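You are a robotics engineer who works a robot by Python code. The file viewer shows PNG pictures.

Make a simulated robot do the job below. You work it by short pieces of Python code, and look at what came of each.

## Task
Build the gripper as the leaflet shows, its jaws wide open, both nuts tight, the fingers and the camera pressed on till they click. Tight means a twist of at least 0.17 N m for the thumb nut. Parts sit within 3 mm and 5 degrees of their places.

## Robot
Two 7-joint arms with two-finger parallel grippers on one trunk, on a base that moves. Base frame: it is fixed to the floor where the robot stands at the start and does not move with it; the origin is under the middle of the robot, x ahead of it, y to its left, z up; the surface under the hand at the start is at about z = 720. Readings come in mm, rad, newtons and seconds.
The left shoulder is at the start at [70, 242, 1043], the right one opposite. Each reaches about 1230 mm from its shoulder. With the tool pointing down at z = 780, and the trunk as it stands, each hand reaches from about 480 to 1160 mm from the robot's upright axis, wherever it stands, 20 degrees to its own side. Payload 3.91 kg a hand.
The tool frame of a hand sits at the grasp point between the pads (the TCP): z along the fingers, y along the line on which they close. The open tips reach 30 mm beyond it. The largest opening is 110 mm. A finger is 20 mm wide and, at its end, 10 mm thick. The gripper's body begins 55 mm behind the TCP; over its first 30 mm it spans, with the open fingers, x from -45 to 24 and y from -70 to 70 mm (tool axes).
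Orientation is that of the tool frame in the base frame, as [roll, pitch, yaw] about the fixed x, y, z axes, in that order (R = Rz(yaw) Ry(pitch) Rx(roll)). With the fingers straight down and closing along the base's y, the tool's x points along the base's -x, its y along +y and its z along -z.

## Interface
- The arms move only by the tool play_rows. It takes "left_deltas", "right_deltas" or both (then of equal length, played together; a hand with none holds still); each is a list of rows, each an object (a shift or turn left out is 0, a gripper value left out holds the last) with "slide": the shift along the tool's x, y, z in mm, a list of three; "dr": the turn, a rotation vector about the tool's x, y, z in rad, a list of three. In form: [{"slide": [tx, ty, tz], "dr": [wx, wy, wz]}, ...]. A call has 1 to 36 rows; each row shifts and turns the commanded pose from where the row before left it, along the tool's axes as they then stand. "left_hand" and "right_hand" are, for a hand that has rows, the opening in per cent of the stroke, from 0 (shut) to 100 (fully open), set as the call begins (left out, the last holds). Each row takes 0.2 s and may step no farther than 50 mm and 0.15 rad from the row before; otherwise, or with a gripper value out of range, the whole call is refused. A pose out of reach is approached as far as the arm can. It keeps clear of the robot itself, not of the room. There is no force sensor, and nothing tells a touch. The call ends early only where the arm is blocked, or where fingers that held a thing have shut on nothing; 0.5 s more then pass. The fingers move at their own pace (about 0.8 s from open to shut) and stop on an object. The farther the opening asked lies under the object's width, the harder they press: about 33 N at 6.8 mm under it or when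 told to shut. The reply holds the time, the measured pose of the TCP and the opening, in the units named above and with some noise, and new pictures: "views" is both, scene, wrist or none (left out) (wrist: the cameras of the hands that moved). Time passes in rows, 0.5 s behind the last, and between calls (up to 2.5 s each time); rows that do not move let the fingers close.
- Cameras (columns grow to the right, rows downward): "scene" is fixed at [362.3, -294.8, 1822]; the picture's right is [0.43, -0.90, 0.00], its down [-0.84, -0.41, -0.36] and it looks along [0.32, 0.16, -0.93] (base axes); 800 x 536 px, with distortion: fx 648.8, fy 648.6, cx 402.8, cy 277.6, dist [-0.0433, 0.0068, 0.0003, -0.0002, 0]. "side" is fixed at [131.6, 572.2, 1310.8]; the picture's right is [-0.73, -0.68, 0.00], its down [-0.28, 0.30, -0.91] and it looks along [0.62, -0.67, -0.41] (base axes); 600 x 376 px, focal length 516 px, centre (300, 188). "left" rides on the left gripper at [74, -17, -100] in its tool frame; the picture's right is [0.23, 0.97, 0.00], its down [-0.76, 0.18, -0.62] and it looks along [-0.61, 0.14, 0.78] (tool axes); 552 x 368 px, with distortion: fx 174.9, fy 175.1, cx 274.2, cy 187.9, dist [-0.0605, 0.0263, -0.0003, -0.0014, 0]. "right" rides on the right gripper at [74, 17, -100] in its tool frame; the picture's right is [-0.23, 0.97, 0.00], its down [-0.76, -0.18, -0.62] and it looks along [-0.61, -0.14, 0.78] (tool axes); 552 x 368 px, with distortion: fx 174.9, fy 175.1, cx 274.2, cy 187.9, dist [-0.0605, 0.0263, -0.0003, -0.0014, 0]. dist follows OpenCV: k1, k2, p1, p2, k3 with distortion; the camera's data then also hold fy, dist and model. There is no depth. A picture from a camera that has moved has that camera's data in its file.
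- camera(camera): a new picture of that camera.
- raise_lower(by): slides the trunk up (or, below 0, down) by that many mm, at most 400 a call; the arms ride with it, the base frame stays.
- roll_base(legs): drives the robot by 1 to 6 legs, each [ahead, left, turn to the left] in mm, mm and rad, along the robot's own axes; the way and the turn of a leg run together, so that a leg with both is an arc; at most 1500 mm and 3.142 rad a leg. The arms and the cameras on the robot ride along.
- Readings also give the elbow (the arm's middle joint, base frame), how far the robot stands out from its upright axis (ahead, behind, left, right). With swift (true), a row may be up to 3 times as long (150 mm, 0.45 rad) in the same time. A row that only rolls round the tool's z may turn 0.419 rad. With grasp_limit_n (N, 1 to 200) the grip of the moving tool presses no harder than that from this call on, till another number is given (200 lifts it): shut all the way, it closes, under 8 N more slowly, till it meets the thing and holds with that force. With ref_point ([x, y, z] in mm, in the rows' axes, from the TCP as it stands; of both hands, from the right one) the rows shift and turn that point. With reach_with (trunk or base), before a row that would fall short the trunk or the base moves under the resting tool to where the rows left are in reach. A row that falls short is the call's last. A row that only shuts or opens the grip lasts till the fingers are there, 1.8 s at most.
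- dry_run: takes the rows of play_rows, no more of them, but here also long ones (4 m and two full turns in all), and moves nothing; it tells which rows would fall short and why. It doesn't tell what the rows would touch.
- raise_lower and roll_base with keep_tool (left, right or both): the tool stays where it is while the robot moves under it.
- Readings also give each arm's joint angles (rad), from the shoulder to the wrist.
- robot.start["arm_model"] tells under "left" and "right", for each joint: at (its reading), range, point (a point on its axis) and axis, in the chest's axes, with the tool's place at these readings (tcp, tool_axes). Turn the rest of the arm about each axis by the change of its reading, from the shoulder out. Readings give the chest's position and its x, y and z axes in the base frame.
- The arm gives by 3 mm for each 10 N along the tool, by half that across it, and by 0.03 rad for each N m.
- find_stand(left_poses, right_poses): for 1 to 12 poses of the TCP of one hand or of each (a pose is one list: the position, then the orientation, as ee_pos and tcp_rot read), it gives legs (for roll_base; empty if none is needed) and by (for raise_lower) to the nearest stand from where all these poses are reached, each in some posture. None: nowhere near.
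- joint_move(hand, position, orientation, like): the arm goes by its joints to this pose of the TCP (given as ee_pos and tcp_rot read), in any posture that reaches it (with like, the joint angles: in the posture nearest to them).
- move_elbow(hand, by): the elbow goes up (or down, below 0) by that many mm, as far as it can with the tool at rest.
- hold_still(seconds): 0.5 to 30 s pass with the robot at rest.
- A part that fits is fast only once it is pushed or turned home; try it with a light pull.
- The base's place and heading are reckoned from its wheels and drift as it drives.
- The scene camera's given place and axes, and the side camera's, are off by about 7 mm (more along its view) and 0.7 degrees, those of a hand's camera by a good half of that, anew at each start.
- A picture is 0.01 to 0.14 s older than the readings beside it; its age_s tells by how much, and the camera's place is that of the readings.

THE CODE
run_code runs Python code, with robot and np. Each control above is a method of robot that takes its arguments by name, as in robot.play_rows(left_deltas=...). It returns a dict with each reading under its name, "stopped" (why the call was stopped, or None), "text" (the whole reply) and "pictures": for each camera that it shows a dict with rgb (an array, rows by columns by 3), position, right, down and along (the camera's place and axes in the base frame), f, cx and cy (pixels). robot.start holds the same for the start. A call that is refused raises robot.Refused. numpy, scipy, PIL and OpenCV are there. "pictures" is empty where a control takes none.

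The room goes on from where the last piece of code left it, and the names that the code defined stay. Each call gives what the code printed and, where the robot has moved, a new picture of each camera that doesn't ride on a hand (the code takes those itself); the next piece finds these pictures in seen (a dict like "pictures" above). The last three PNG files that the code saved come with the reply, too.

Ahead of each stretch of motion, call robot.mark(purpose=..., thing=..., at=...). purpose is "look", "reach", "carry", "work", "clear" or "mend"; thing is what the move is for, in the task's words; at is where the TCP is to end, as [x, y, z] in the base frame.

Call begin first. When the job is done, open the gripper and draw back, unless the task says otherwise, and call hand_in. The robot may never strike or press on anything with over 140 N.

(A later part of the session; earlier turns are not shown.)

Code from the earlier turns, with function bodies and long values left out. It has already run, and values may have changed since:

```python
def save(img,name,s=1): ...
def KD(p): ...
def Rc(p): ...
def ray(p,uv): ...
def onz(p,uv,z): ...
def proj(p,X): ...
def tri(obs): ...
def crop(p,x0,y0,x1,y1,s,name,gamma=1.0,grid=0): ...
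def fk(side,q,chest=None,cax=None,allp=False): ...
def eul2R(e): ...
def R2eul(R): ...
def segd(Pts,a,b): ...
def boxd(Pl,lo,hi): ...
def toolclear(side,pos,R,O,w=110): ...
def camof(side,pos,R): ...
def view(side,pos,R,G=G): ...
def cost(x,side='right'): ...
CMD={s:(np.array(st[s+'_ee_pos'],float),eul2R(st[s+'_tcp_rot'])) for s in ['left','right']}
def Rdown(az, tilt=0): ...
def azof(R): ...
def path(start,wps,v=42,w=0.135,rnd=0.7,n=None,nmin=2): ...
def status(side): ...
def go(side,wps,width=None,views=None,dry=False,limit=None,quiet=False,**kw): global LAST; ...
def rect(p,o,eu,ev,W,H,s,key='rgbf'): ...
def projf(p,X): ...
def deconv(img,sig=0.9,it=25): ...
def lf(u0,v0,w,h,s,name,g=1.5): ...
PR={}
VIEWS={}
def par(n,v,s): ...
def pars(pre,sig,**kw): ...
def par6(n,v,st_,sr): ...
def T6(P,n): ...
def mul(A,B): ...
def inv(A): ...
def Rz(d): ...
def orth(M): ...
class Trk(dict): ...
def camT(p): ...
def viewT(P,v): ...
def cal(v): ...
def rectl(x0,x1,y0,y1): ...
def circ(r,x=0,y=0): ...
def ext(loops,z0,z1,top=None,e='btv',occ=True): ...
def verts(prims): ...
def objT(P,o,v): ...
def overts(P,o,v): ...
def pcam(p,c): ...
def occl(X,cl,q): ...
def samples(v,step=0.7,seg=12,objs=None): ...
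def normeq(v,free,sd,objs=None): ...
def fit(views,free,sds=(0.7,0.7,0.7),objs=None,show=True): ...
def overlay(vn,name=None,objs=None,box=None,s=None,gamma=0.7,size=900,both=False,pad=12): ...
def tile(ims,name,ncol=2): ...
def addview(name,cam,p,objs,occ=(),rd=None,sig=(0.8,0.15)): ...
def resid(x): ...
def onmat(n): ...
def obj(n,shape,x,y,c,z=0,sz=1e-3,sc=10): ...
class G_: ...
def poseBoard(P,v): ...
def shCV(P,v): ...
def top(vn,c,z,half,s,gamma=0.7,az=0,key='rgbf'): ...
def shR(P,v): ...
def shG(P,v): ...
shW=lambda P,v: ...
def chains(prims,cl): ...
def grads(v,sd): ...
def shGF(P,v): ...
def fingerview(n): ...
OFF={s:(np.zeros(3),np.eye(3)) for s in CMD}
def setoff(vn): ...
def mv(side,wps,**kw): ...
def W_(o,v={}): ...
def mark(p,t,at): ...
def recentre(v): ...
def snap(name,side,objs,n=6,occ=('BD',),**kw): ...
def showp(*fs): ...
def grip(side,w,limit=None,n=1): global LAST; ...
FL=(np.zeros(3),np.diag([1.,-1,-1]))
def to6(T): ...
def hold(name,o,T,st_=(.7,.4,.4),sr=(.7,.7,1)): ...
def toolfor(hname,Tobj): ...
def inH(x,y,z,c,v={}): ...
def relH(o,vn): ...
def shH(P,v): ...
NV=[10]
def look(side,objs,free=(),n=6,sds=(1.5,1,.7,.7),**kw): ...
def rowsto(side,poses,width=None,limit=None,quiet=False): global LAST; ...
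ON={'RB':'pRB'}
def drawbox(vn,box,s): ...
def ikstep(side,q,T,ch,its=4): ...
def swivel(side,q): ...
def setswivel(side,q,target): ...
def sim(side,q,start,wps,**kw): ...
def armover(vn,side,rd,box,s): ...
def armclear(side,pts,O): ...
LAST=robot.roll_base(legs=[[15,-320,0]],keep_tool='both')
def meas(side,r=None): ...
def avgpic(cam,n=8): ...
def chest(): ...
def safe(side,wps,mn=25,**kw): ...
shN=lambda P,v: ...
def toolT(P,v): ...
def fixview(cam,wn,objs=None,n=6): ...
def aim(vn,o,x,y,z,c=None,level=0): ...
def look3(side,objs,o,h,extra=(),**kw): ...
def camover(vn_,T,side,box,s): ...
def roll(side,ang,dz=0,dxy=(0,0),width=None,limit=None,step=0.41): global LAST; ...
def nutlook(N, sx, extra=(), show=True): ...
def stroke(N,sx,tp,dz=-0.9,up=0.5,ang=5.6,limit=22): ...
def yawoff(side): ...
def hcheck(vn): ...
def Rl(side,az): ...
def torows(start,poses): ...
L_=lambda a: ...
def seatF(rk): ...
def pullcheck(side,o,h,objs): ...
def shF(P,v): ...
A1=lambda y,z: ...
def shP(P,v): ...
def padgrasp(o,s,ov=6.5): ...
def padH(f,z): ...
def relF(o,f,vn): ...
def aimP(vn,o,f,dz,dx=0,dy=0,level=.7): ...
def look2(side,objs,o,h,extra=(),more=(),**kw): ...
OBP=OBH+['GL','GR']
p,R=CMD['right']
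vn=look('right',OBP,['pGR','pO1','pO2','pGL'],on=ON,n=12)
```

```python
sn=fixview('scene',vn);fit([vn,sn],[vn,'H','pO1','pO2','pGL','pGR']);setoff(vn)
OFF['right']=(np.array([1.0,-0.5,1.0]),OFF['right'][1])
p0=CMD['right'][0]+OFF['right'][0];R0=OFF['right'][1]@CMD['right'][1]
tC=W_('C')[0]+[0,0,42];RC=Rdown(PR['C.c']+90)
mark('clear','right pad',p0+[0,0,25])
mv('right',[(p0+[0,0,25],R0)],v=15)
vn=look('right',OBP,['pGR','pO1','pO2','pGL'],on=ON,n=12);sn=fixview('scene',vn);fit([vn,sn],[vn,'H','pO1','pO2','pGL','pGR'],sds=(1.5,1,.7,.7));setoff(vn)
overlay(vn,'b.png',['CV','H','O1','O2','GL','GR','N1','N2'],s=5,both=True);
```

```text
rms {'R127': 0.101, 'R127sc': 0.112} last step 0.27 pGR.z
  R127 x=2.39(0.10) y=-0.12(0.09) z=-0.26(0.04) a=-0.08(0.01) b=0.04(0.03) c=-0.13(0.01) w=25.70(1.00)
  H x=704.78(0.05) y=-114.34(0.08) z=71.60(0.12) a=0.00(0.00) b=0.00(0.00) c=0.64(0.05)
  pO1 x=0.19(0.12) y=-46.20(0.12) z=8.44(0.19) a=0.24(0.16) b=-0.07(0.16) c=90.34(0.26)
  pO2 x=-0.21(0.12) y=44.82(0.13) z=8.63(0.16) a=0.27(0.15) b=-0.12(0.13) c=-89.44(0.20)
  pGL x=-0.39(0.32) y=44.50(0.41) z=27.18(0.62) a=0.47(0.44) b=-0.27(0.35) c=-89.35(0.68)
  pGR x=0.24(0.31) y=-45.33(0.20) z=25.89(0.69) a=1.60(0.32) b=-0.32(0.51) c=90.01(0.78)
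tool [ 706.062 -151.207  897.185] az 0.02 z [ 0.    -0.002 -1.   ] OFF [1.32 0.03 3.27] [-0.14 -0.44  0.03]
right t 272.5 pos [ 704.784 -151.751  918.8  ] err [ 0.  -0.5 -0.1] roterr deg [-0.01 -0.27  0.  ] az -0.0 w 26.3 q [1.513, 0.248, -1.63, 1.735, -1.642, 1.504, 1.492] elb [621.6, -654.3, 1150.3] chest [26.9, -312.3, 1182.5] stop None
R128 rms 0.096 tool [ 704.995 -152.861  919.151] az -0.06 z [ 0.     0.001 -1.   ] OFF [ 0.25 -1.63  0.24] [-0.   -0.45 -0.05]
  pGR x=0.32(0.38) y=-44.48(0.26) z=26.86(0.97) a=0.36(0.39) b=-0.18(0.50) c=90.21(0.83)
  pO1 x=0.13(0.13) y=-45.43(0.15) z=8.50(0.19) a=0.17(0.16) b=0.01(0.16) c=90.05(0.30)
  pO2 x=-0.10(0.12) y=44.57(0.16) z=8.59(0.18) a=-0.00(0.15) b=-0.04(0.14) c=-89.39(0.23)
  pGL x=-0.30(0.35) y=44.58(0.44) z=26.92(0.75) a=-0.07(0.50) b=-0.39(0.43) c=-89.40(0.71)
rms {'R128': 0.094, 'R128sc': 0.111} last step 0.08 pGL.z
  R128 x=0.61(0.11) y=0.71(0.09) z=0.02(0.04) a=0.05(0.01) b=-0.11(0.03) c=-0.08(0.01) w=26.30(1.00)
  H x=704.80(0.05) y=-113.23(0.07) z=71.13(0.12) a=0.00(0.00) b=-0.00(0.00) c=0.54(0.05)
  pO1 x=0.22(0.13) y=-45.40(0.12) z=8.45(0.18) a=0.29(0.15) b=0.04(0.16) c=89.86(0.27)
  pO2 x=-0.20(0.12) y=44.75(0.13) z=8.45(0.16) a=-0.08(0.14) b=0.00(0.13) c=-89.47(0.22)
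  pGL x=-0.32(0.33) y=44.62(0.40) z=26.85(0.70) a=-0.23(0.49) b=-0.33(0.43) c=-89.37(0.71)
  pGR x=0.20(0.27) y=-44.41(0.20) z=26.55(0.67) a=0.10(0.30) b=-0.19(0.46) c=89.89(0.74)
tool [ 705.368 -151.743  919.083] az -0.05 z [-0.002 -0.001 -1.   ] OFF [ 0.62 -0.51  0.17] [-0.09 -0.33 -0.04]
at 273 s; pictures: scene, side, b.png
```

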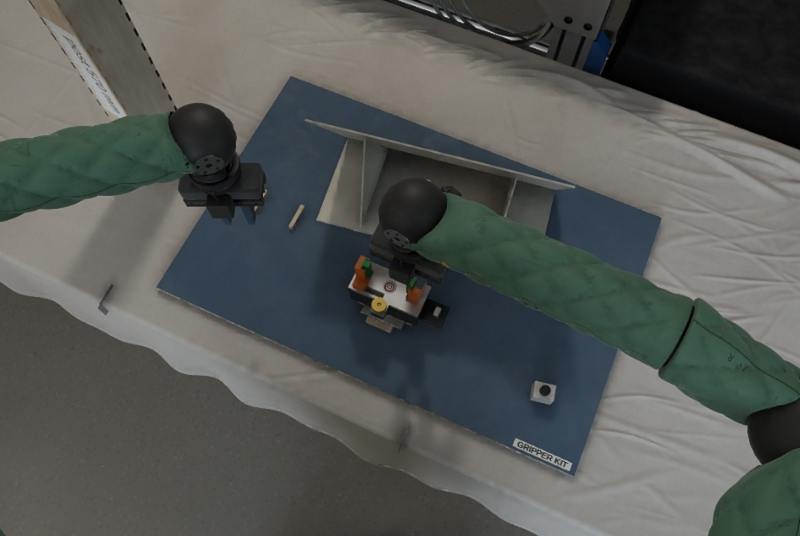

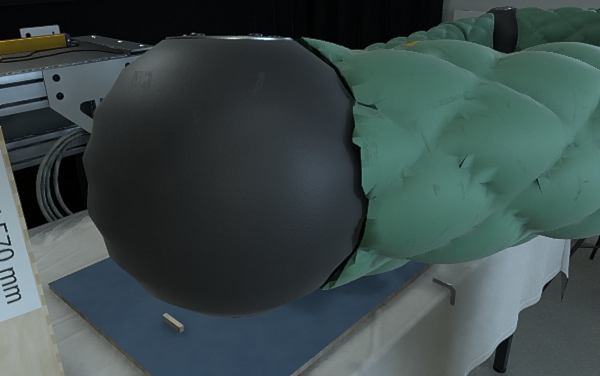

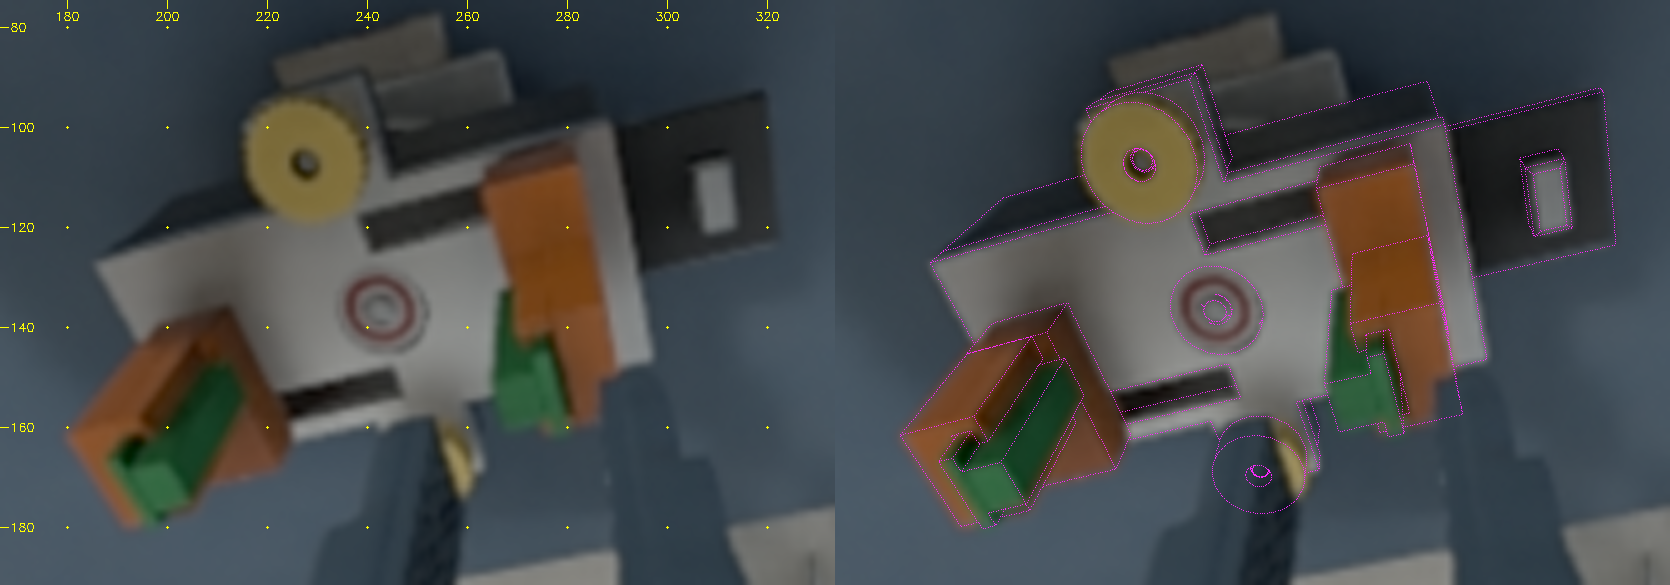

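```python
sv=dict(PR)
for n in ('R126','R127','R128'):
    par6('Hp',[704.85,-113.1,70.85,0,0,.6],2,2)
    for m in (n,n+'sc'): VIEWS[m]['at']={'H':'Hp'}
    fit([n,n+'sc'],[n,'Hp','pO1','pO2'],sds=(1.5,1,1,.7,.7),show=False);print(n);showp('Hp','pO1','pO2')
    for m in (n,n+'sc'): VIEWS[m].pop('at')
PR.update(sv)
tile([crop(VIEWS['L110si']['p'],280,215,375,295,10,None,.6,10),crop(VIEWS['L119sc']['p'],345,275,455,340,8,None,.6,10)],'a.png')
tile([crop(VIEWS['L110']['p'],0,165,130,300,7,None,.6,10),crop(VIEWS['R120']['p'],0,225,125,330,7,None,.6,10)],'b.png')
tile([crop(VIEWS['L97']['p'],310,135,420,235,8,None,.6,10),crop(VIEWS['L95']['p'],305,105,410,210,8,None,.6,10)],'c.png')
```

```text
R126
  Hp x=704.82(0.05) y=-113.25(0.08) z=71.11(0.10) a=0.05(0.07) b=0.04(0.07) c=0.52(0.05)
  pO1 x=0.31(0.13) y=-44.81(0.12) z=8.45(0.19) a=0.05(0.18) b=-0.01(0.16) c=89.63(0.28)
  pO2 x=-0.20(0.11) y=44.96(0.13) z=8.52(0.15) a=-0.07(0.15) b=-0.02(0.13) c=-89.29(0.21)
R127
  Hp x=704.82(0.05) y=-114.34(0.08) z=71.78(0.10) a=1.11(0.06) b=0.02(0.07) c=0.49(0.05)
  pO1 x=0.13(0.12) y=-45.56(0.13) z=8.54(0.18) a=0.28(0.16) b=-0.14(0.16) c=90.01(0.27)
  pO2 x=-0.12(0.11) y=44.87(0.12) z=8.43(0.16) a=-0.06(0.15) b=0.05(0.14) c=-89.35(0.20)
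R128
  Hp x=704.80(0.05) y=-113.24(0.07) z=71.15(0.11) a=0.06(0.06) b=-0.03(0.07) c=0.53(0.05)
  pO1 x=0.23(0.13) y=-45.38(0.12) z=8.46(0.18) a=0.25(0.15) b=0.05(0.16) c=89.85(0.27)
  pO2 x=-0.20(0.12) y=44.75(0.12) z=8.44(0.16) a=-0.09(0.14) b=0.02(0.14) c=-89.46(0.22)
at 273 s; pictures: a.png, b.png, c.png
```

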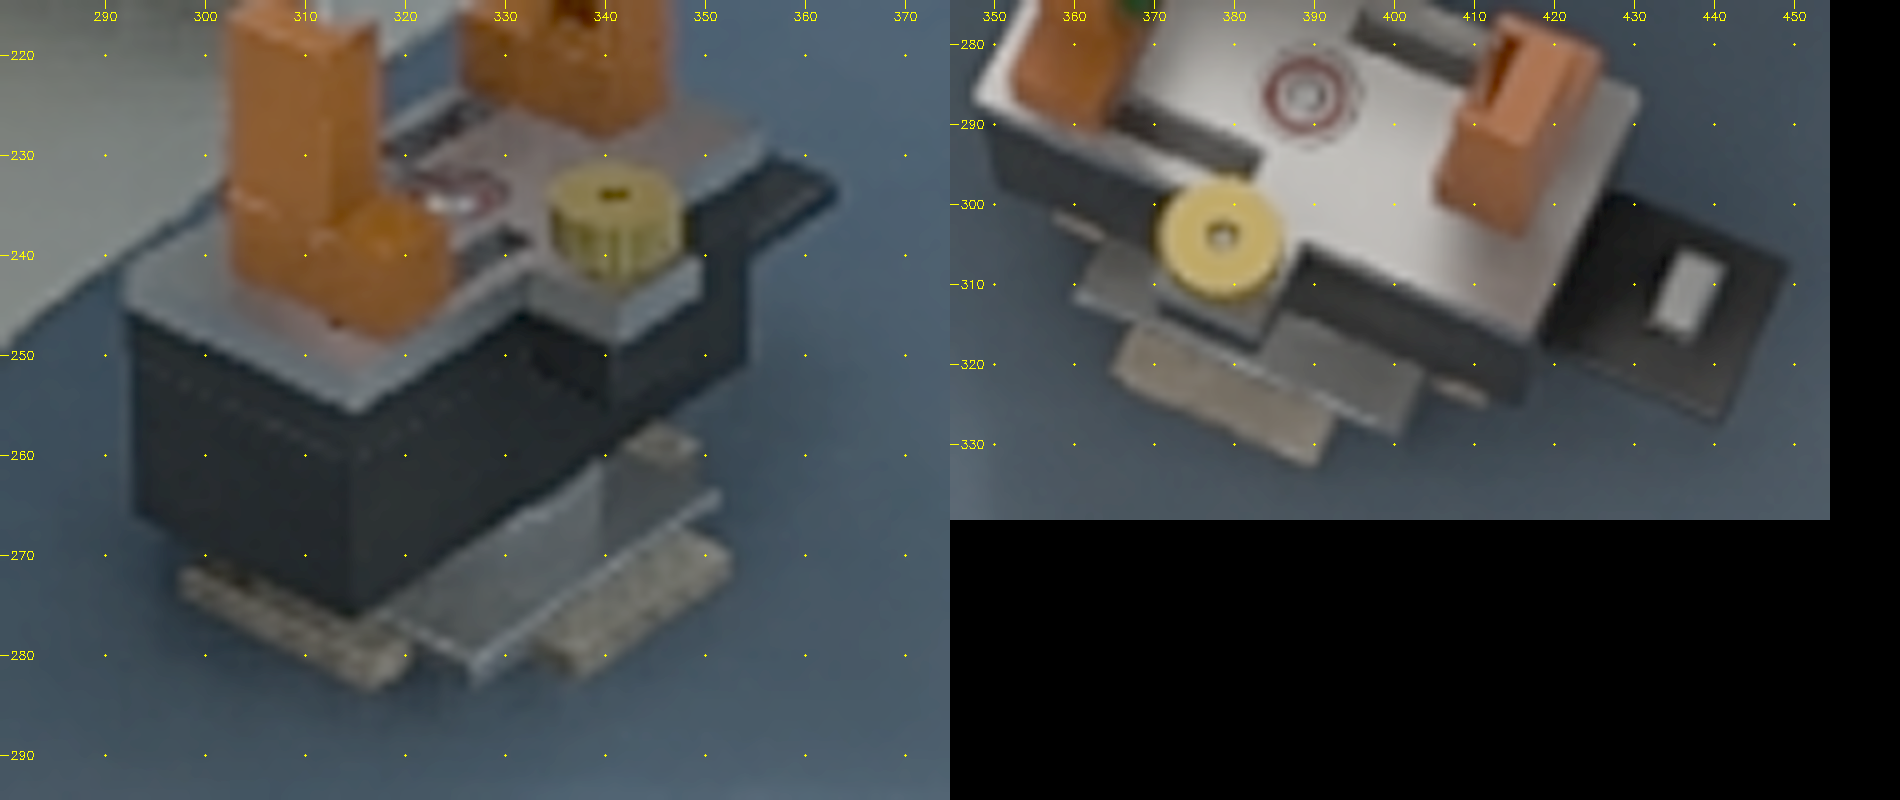

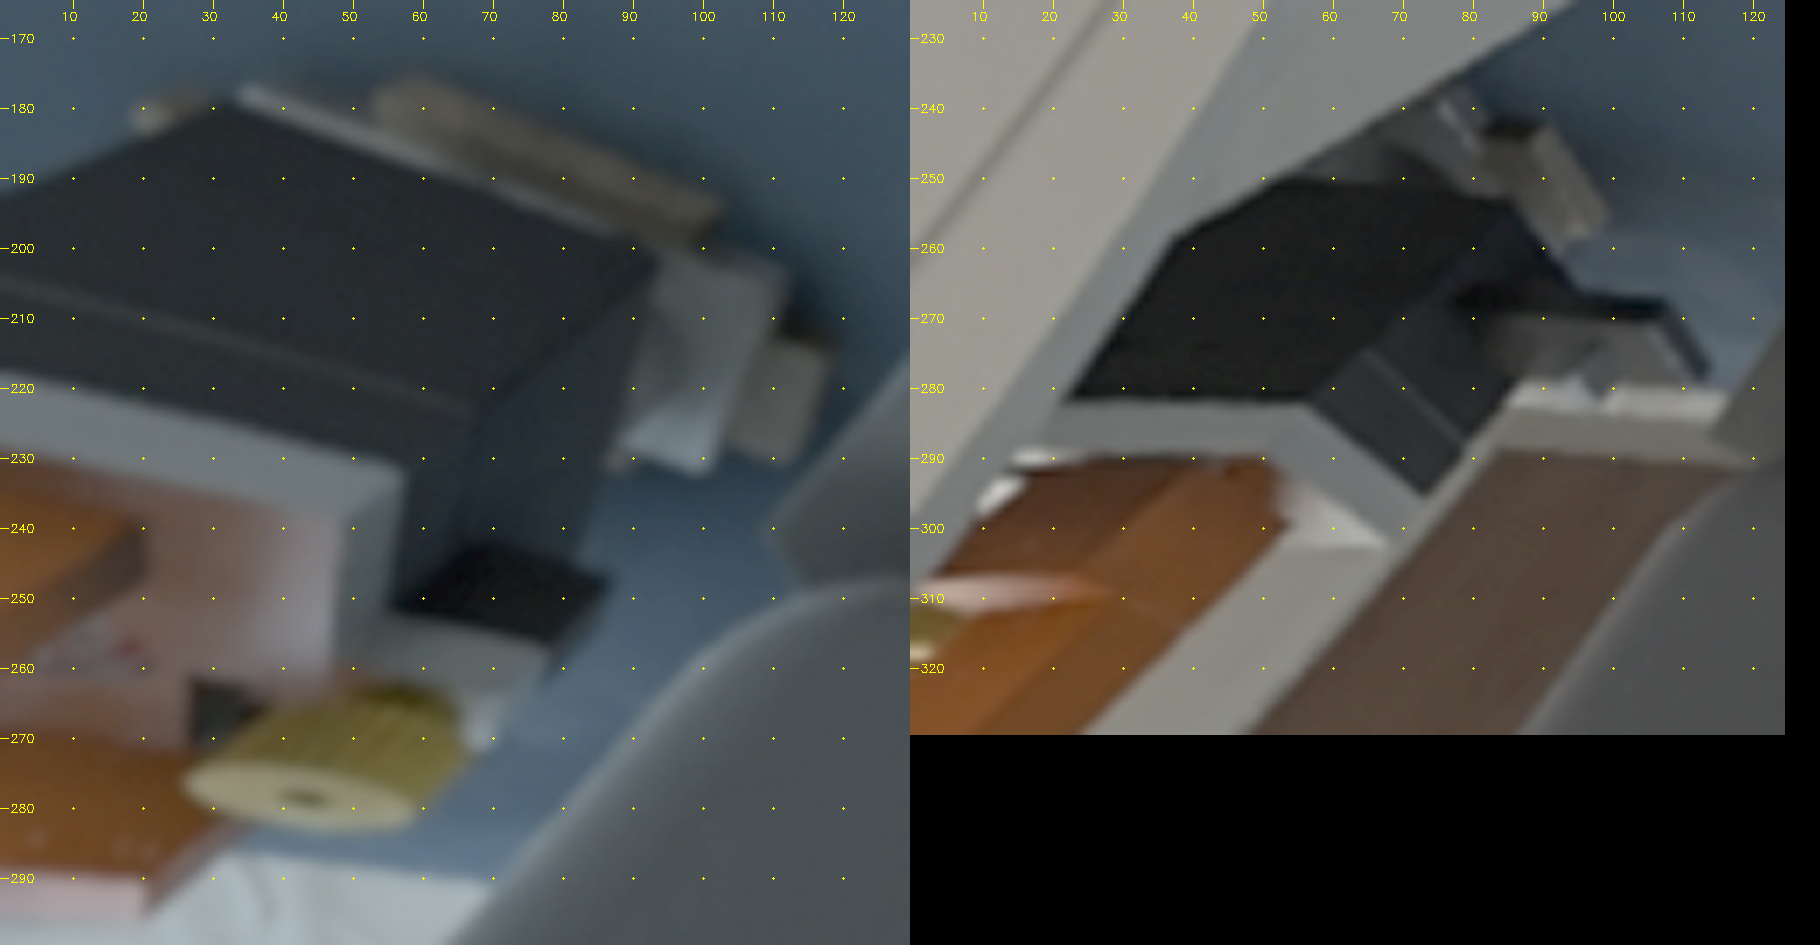

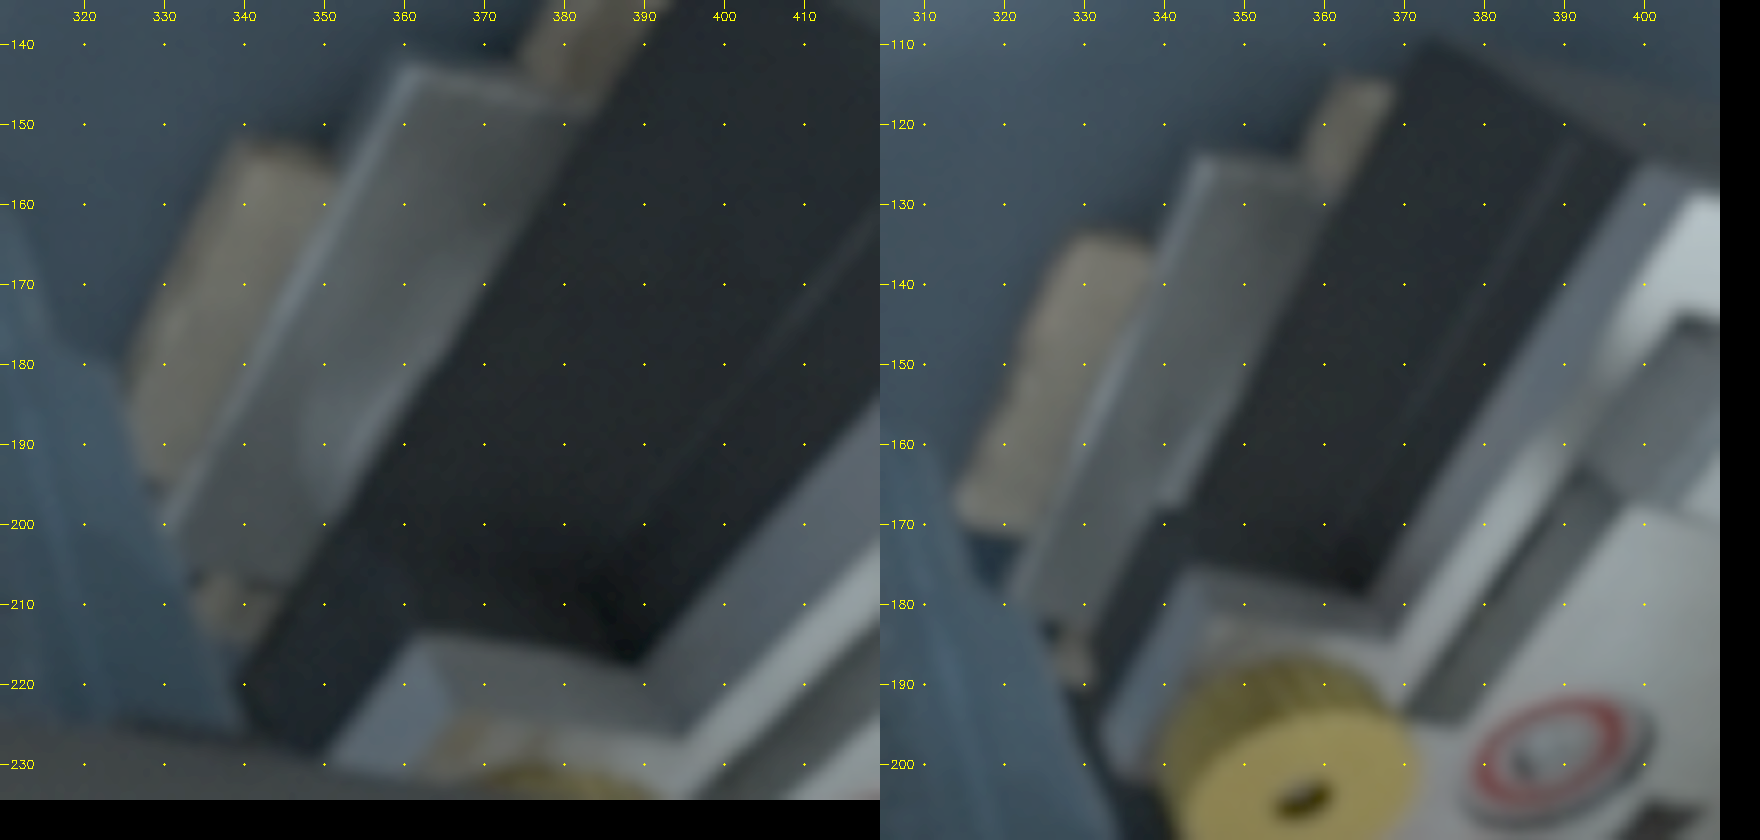

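```python
T=toolT(PR,VIEWS[vn])
wps=[(np.array([695,-230,922]),Rdown(4)),(tC+[3,22,85],RC),(tC+[0,0,35],RC),(tC,RC,22)]
safe('right',wps)
mark('reach','camera',tC)
mv('right',wps,width=56)
vn=look('right',OBP+['C'],['C'],on=ON,n=10);sn=fixview('scene',vn);fit([vn,sn],[vn,'C']);setoff(vn)
print(to6(mul(inv(W_('C')),mul(toolT(PR,VIEWS[vn]),FL))))
crop(VIEWS[vn]['p'],0,0,552,368,2,'b.png',.7);overlay(vn,'a.png',['C'],s=9,both=True);
```

```text
11 rows, clear [495. 144. 478.  72.] margins [1.45 0.67 0.79 0.47 1.   0.5  1.53] q7 end 1.14
right t 275.0 pos [ 660.603 -417.223  770.7  ] err [-0.9 -0.7 -1.1] roterr deg [ 0.04  0.11 -0.4 ] az 10.7 w 56.3 q [1.374, 0.721, -1.773, 2.007, -1.852, 1.332, 1.148] elb [508.2, -889.6, 1091.5] chest [27.0, -313.6, 1184.6] stop None
R129 rms 0.087 tool [ 661.286 -416.983  772.71 ] az 10.82 z [-0.008  0.004 -1.   ] OFF [-0.19 -0.49  0.95] [ 0.12  0.11 -0.28]
  C x=661.88(0.36) y=-417.52(0.19) c=-79.01(0.21)
rms {'R129': 0.087, 'R129sc': 0.109} last step 0.00 C.x
  R129 x=1.11(0.43) y=0.64(0.18) z=0.53(0.21) a=-0.10(0.06) b=-0.06(0.10) c=0.12(0.07) w=56.30(1.00)
  C x=661.89(0.36) y=-417.52(0.19) z=-0.00(0.00) a=-0.00(0.00) b=0.00(0.00) c=-79.00(0.21)
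tool [ 661.292 -416.983  772.711] az 10.82 z [-0.008  0.004 -1.   ] OFF [-0.18 -0.49  0.95] [ 0.12  0.11 -0.28]
[-0.642 -0.483 42.783 -0.387  0.294 89.826]
at 275 s; pictures: scene, side, b.png, a.png
```

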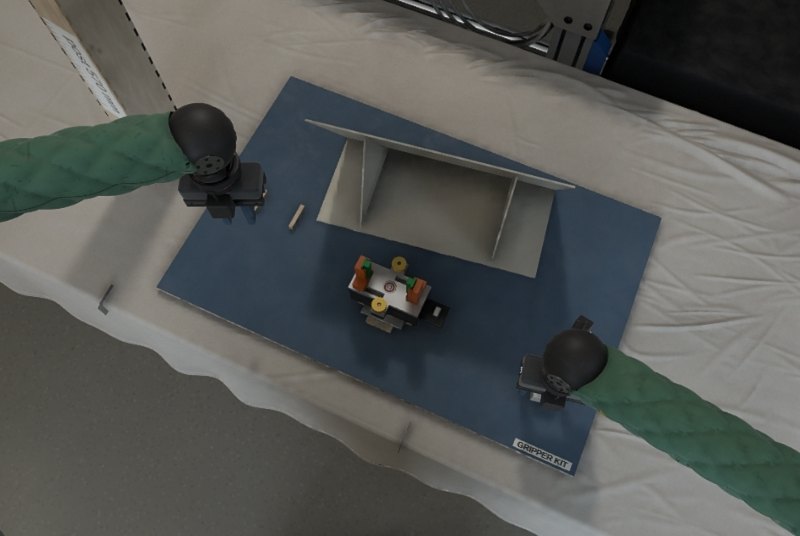

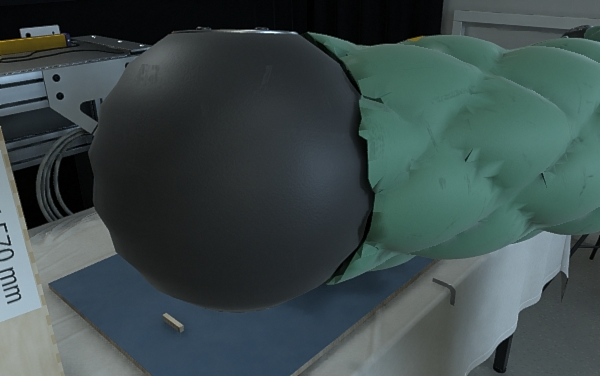

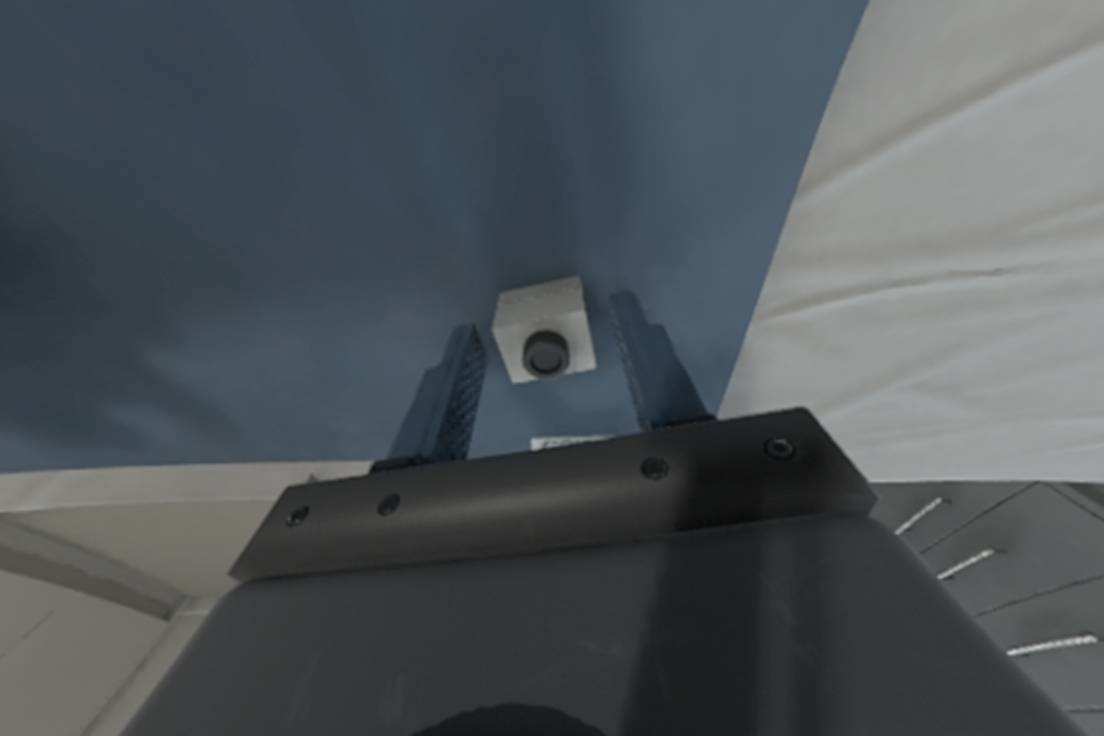

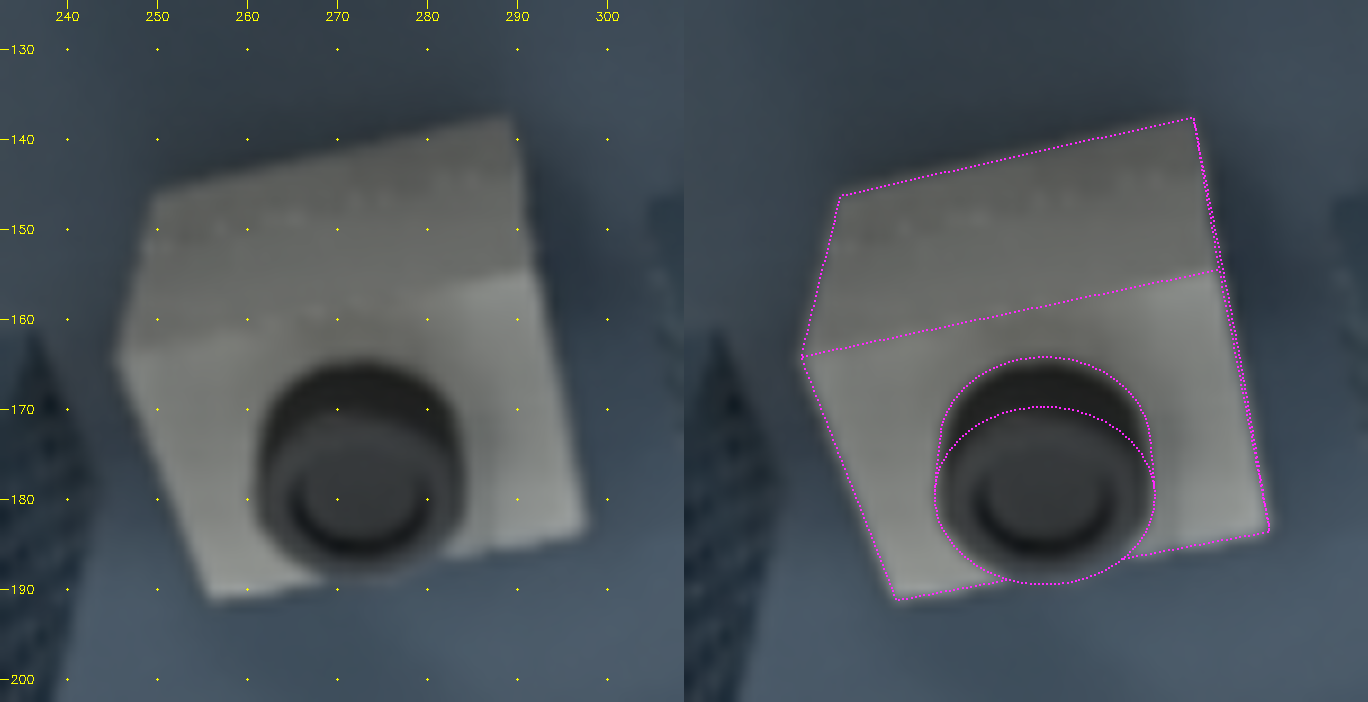

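```python
grip('right',0)
assert 31<LAST['right_gripper_width']<37
T=toolT(PR,VIEWS[vn]);hold('hC','C',T,(.7,.5,.6),(.4,.7,.4));par('hC.y',0,.4);par('hC.c',-90,.4);par('hC.a',0,.3)
NV[0]+=1;vg='R%d'%NV[0];snap(vg,'right',['C'],n=12,held={'C':'hC'},on=ON)
fit([vg],['hC'],sds=(1.5,1,1,.7,.7))
Tt=toolfor('hC',inH(0,-87.8,-9.5,0));print(Tt[0],azof(Tt[1]))
wps=[(T[0]+[0,3,25],T[1]),(np.array([680,-330,845]),Rdown(50)),(Tt[0]+[-3,-30,18],Rdown(86)),(Tt[0]+[0,-2,8],Tt[1]),(Tt[0],Tt[1])]
safe('right',wps)
mark('carry','camera',Tt[0])
mv('right',wps)
OBC=OBP+['C']
vn=look('right',OBC,[],held={'C':'hC'},on=ON,n=10,sds=(2.5,2,1.5,1,.7,.7));sn=fixview('scene',vn)
fit([vn,sn,vg],[vn,'hC','pO1','pO2','pGL','pGR']);setoff(vn);print(relH('C',vn))
overlay(vn,'a.png',['C','CV','H','O1','O2','GR','GL','N1','N2'],s=5,both=True);overlay(sn,'b.png',['C','CV','H','O1','O2','GR','GL','N1','N2'],s=6,both=True);
```

```text
right t 276.0 pos [ 660.403 -417.224  770.7  ] err [-1.1 -0.7 -1.1] roterr deg [-0.08  0.08  0.23] az 11.3 w 34.6 q [1.374, 0.719, -1.773, 2.005, -1.85, 1.333, 1.143] elb [506.0, -889.7, 1093.2] chest [26.8, -313.6, 1184.6] stop None
hC [  0.775  -0.859 -42.775  -0.292  -0.388 -89.826]
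rms {'R130': 0.123} last step 0.01 hC.a
  hC x=0.43(0.16) y=0.16(0.13) z=-41.20(0.31) a=-0.15(0.21) b=-0.49(0.20) c=-90.02(0.27)
[ 705.892 -201.106  832.768] 90.56065668026186
13 rows, clear [529. 114. 480. 102.] margins [1.47 0.71 0.8  0.5  1.02 0.62 1.86] q7 end -0.12
right t 279.1 pos [ 706.678 -202.245  831.7  ] err [ 0.6 -1.6 -0.1] roterr deg [ 0.21  0.17 -0.15] az 90.7 w 34.3 q [1.485, 0.318, -1.759, 1.761, -1.7, 1.377, -0.113] elb [608.2, -692.3, 1131.7] chest [26.9, -312.6, 1181.8] stop None
R131 rms 0.123 tool [ 706.3   -201.205  832.289] az 90.45 z [-0.001 -0.005 -1.   ] OFF [ 0.22 -0.59  0.47] [ 0.34  0.03 -0.39]
   C in housing frame [  0.46 -87.75  -9.98   0.22  -0.08  -0.11]
rms {'R131': 0.121, 'R131sc': 0.11, 'R130': 0.125} last step 0.16 pGR.c
  R131 x=0.64(0.03) y=2.65(0.02) z=1.14(0.03) a=0.11(0.02) b=-0.05(0.01) c=-0.09(0.01) w=34.30(1.00)
  hC x=0.34(0.14) y=0.16(0.12) z=-41.37(0.26) a=-0.16(0.20) b=-0.38(0.18) c=-90.05(0.25)
  pO1 x=0.19(0.06) y=-45.34(0.05) z=8.41(0.12) a=-0.17(0.08) b=0.12(0.08) c=89.88(0.12)
  pO2 x=-0.15(0.19) y=44.82(0.15) z=8.51(0.20) a=-0.05(0.16) b=0.01(0.18) c=-89.64(0.26)
  pGL x=-0.17(0.43) y=44.98(0.45) z=26.27(1.26) a=-0.35(0.62) b=-0.47(0.65) c=-89.35(0.91)
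  pGR x=0.55(0.12) y=-44.63(0.14) z=27.45(0.18) a=-0.84(0.19) b=-0.12(0.15) c=89.15(0.25)
tool [ 706.331 -201.152  832.241] az 90.47 z [-0.002 -0.005 -1.   ] OFF [ 0.26 -0.53  0.42] [ 0.3   0.06 -0.37]
[  0.479 -87.819 -10.191   0.068  -0.066  -0.112]
at 279 s; pictures: scene, side, b.png
```

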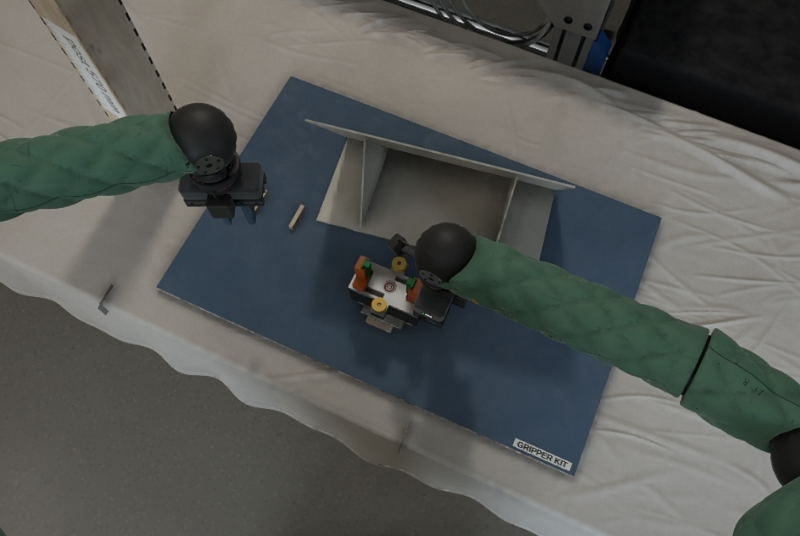

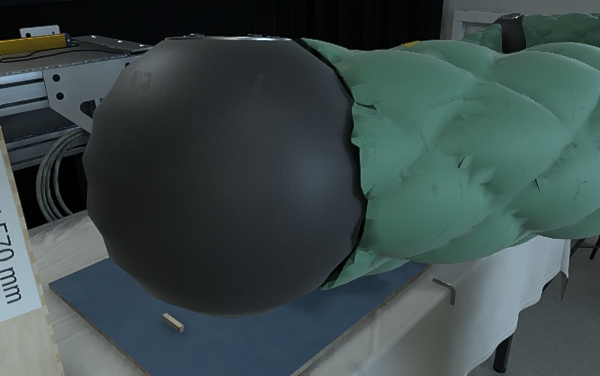

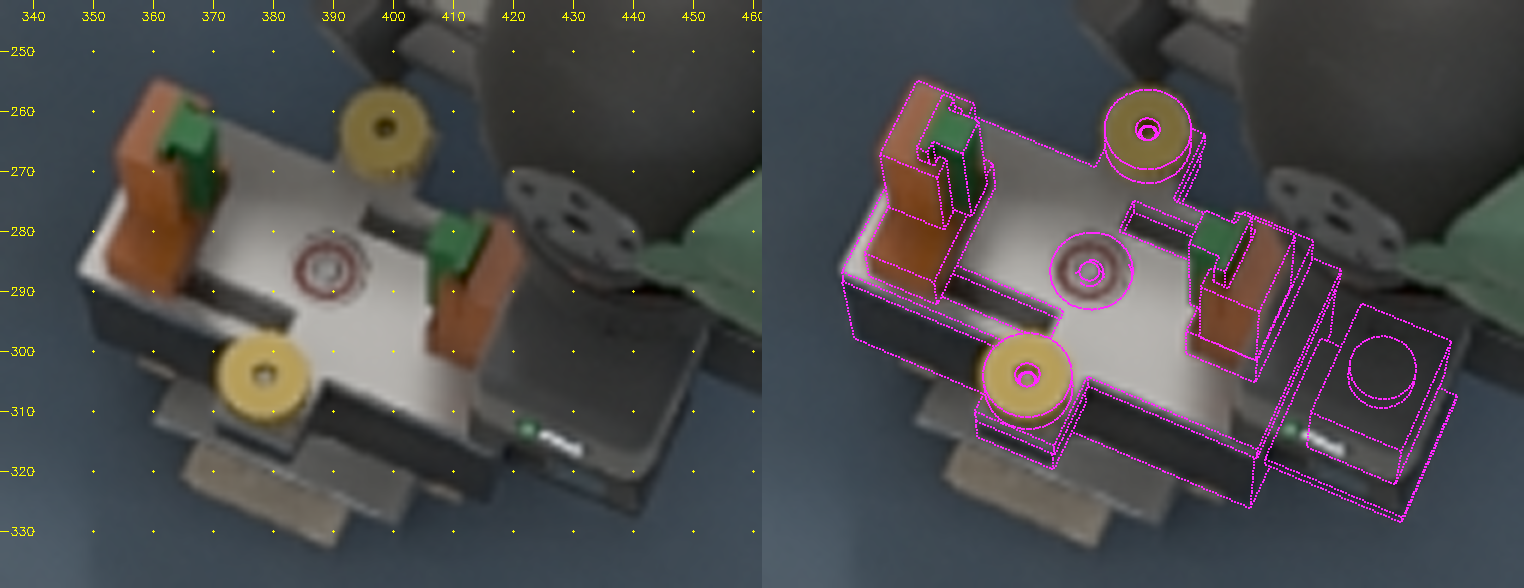

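```python
par('hC.z',-41.9,.5)
fit([vg],['hC'],show=False)
for k in 'xyzabc': par('hC.'+k,PR['hC.'+k],dict(x=.2,y=.15,z=.8,a=.2,b=.4,c=.3)[k])
def ccheck():
    NV[0]+=1;n='R%d'%NV[0];snap(n,'right',OBC,n=10,held={'C':'hC'},on=ON)
    par6('H'+n,[PR['H.'+k] for k in 'xyzabc'],2,2);VIEWS[n]['at']={'H':'H'+n}
    fit([n],[n],sds=(3,2,1.5,1,1),objs=OBP,show=False);s=fixview('scene',n)
    fit([n,s],[n,'H'+n],sds=(1.5,1,1,.7),objs=OBP,show=False);rm=fit([n,s],[n,'H'+n,'hC','pO1','pGR'],sds=(1,.7,.7),show=False)
    print(n,rm);showp('H'+n,'hC','pO1');setoff(n);print('camera in housing frame',relH('C',n).round(2));return n
v0=vn;AC=lambda z: aim(v0,'C',0,-87.8,z,0,.5)
mark('carry','camera',AC(-20.5)[0]+OFF['right'][0])
rowsto('right',[AC(z) for z in (-13,-14.7,-16,-17.5,-19,-20.5)])
vn=ccheck()
tile([overlay(n,None,['C','CV','H','O1','GR'],box=(215,70,330,215),s=6,both=True) for n in (v0,vn)],'a.png',1)
```

```text
right t 280.6 pos [ 705.084 -203.751  821.7  ] err [-0.5 -3.   0.5] roterr deg [ 0.11  0.2  -0.23] az 90.7 w 34.3 q [1.475, 0.314, -1.768, 1.754, -1.71, 1.37, -0.113] elb [605.4, -689.2, 1124.3] chest [26.8, -312.5, 1181.8] stop None
R132 {'R132': np.float64(0.123), 'R132sc': np.float64(0.111)}
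  HR132 x=704.88(0.05) y=-113.06(0.06) z=70.29(0.07) a=0.01(0.06) b=0.04(0.08) c=0.68(0.03)
  hC x=0.45(0.18) y=0.12(0.11) z=-41.38(0.32) a=-0.20(0.17) b=-0.45(0.30) c=-90.20(0.28)
  pO1 x=0.21(0.06) y=-45.44(0.04) z=8.39(0.11) a=-0.11(0.09) b=0.20(0.10) c=90.01(0.11)
tool [ 705.766 -200.663  821.51 ] az 90.55 z [-0.005 -0.011 -1.   ] OFF [0.17 0.06 0.34] [ 0.06  0.23 -0.37]
camera in housing frame [ -0.47 -87.61 -20.07  -0.19   0.06  -0.34]
at 281 s; pictures: scene, side, a.png
```

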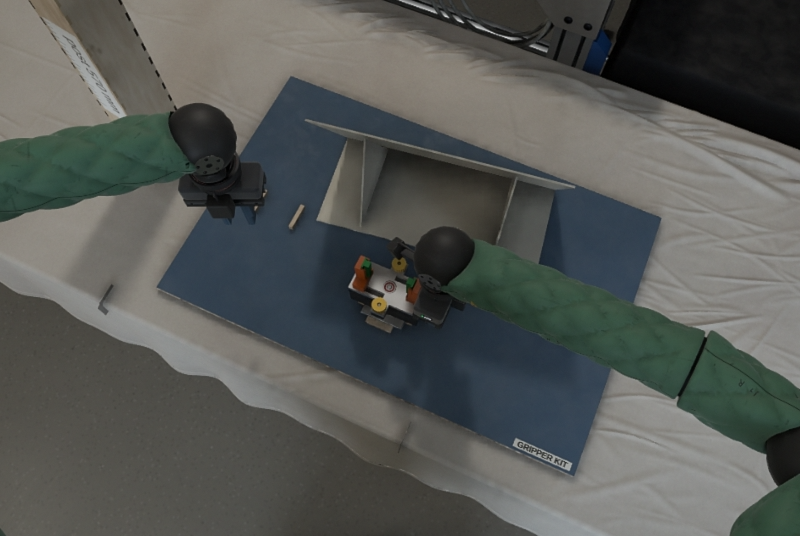

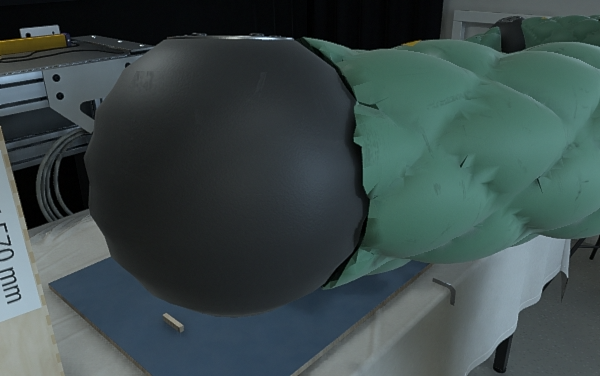

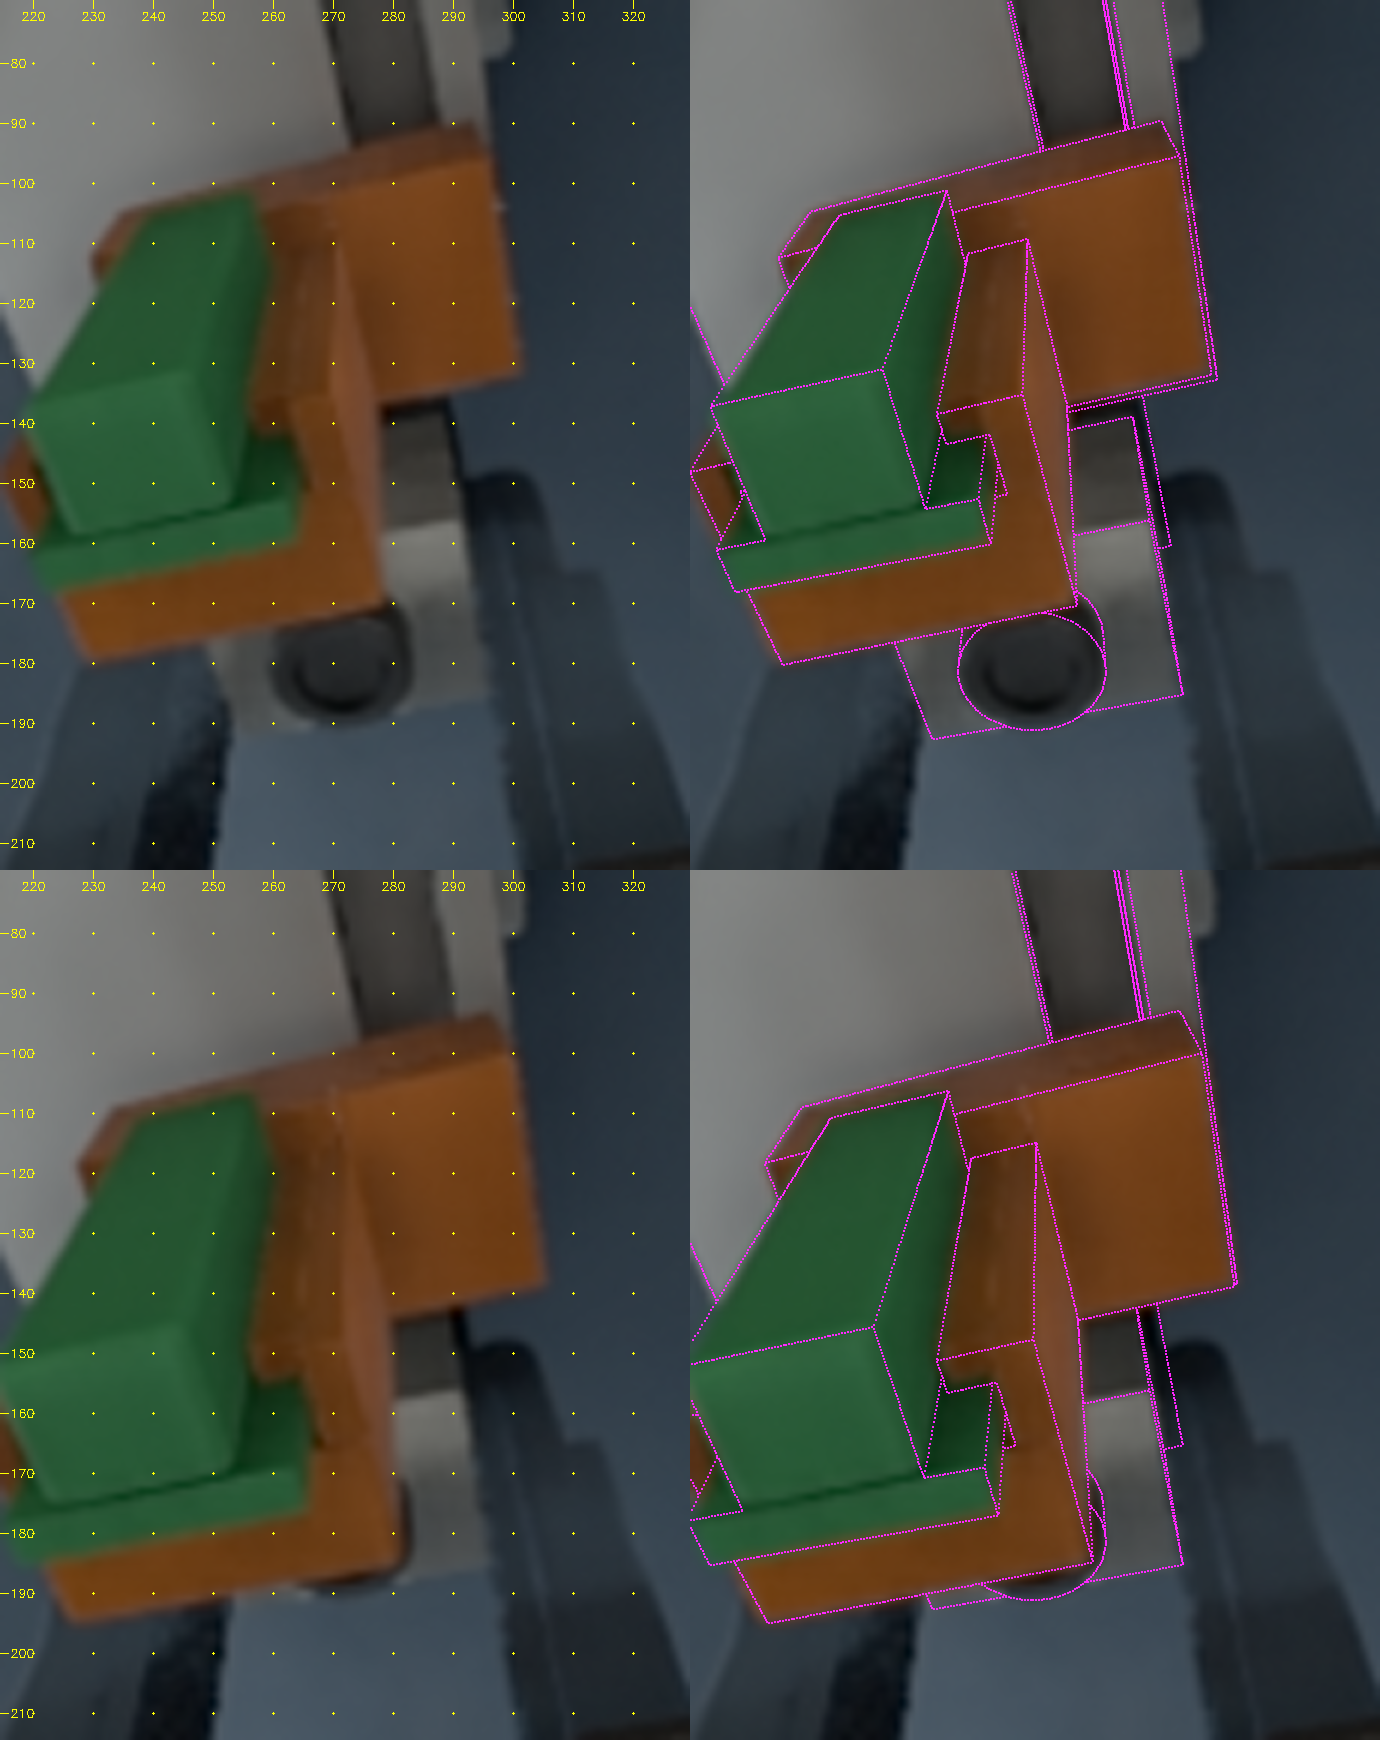

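```python
v1=vn;AC=lambda z: aim(v1,'C',-0.1,-87.8,z,0,0)
mark('work','camera',AC(-26.3)[0]+OFF['right'][0])
rowsto('right',[AC(z) for z in (-22,-24,-25.5,-27,-28.5,-29.7,-29.7)])
vn=ccheck()
tile([overlay(vn,None,['C','CV','H','O1','GR'],box=(205,80,330,215),s=6,both=True)],'a.png',1)
```

```text
right t 282.1 pos [ 706.884 -203.844  818.2  ] err [ 0.9 -2.9  6.7] roterr deg [ 0.16  0.09 -0.11] az 91.1 w 34.3 q [1.47, 0.312, -1.772, 1.745, -1.714, 1.368, -0.127] elb [607.8, -691.4, 1125.8] chest [25.4, -312.8, 1182.5] stop None
R133 {'R133': np.float64(0.124), 'R133sc': np.float64(0.112)}
  HR133 x=704.83(0.05) y=-113.06(0.06) z=70.35(0.06) a=-0.03(0.06) b=0.01(0.07) c=0.71(0.03)
  hC x=0.51(0.19) y=0.12(0.12) z=-40.99(0.38) a=-0.15(0.17) b=-0.33(0.31) c=-90.06(0.29)
  pO1 x=0.25(0.05) y=-45.42(0.04) z=8.48(0.10) a=-0.02(0.09) b=0.19(0.09) c=90.03(0.10)
tool [ 706.059 -201.071  816.655] az 91.05 z [-0.004 -0.012 -1.   ] OFF [ 0.1  -0.17  5.11] [-0.03  0.21 -0.21]
camera in housing frame [ -0.17 -87.99 -24.66  -0.34   0.11   0.28]
at 282 s; pictures: scene, side, a.png
```

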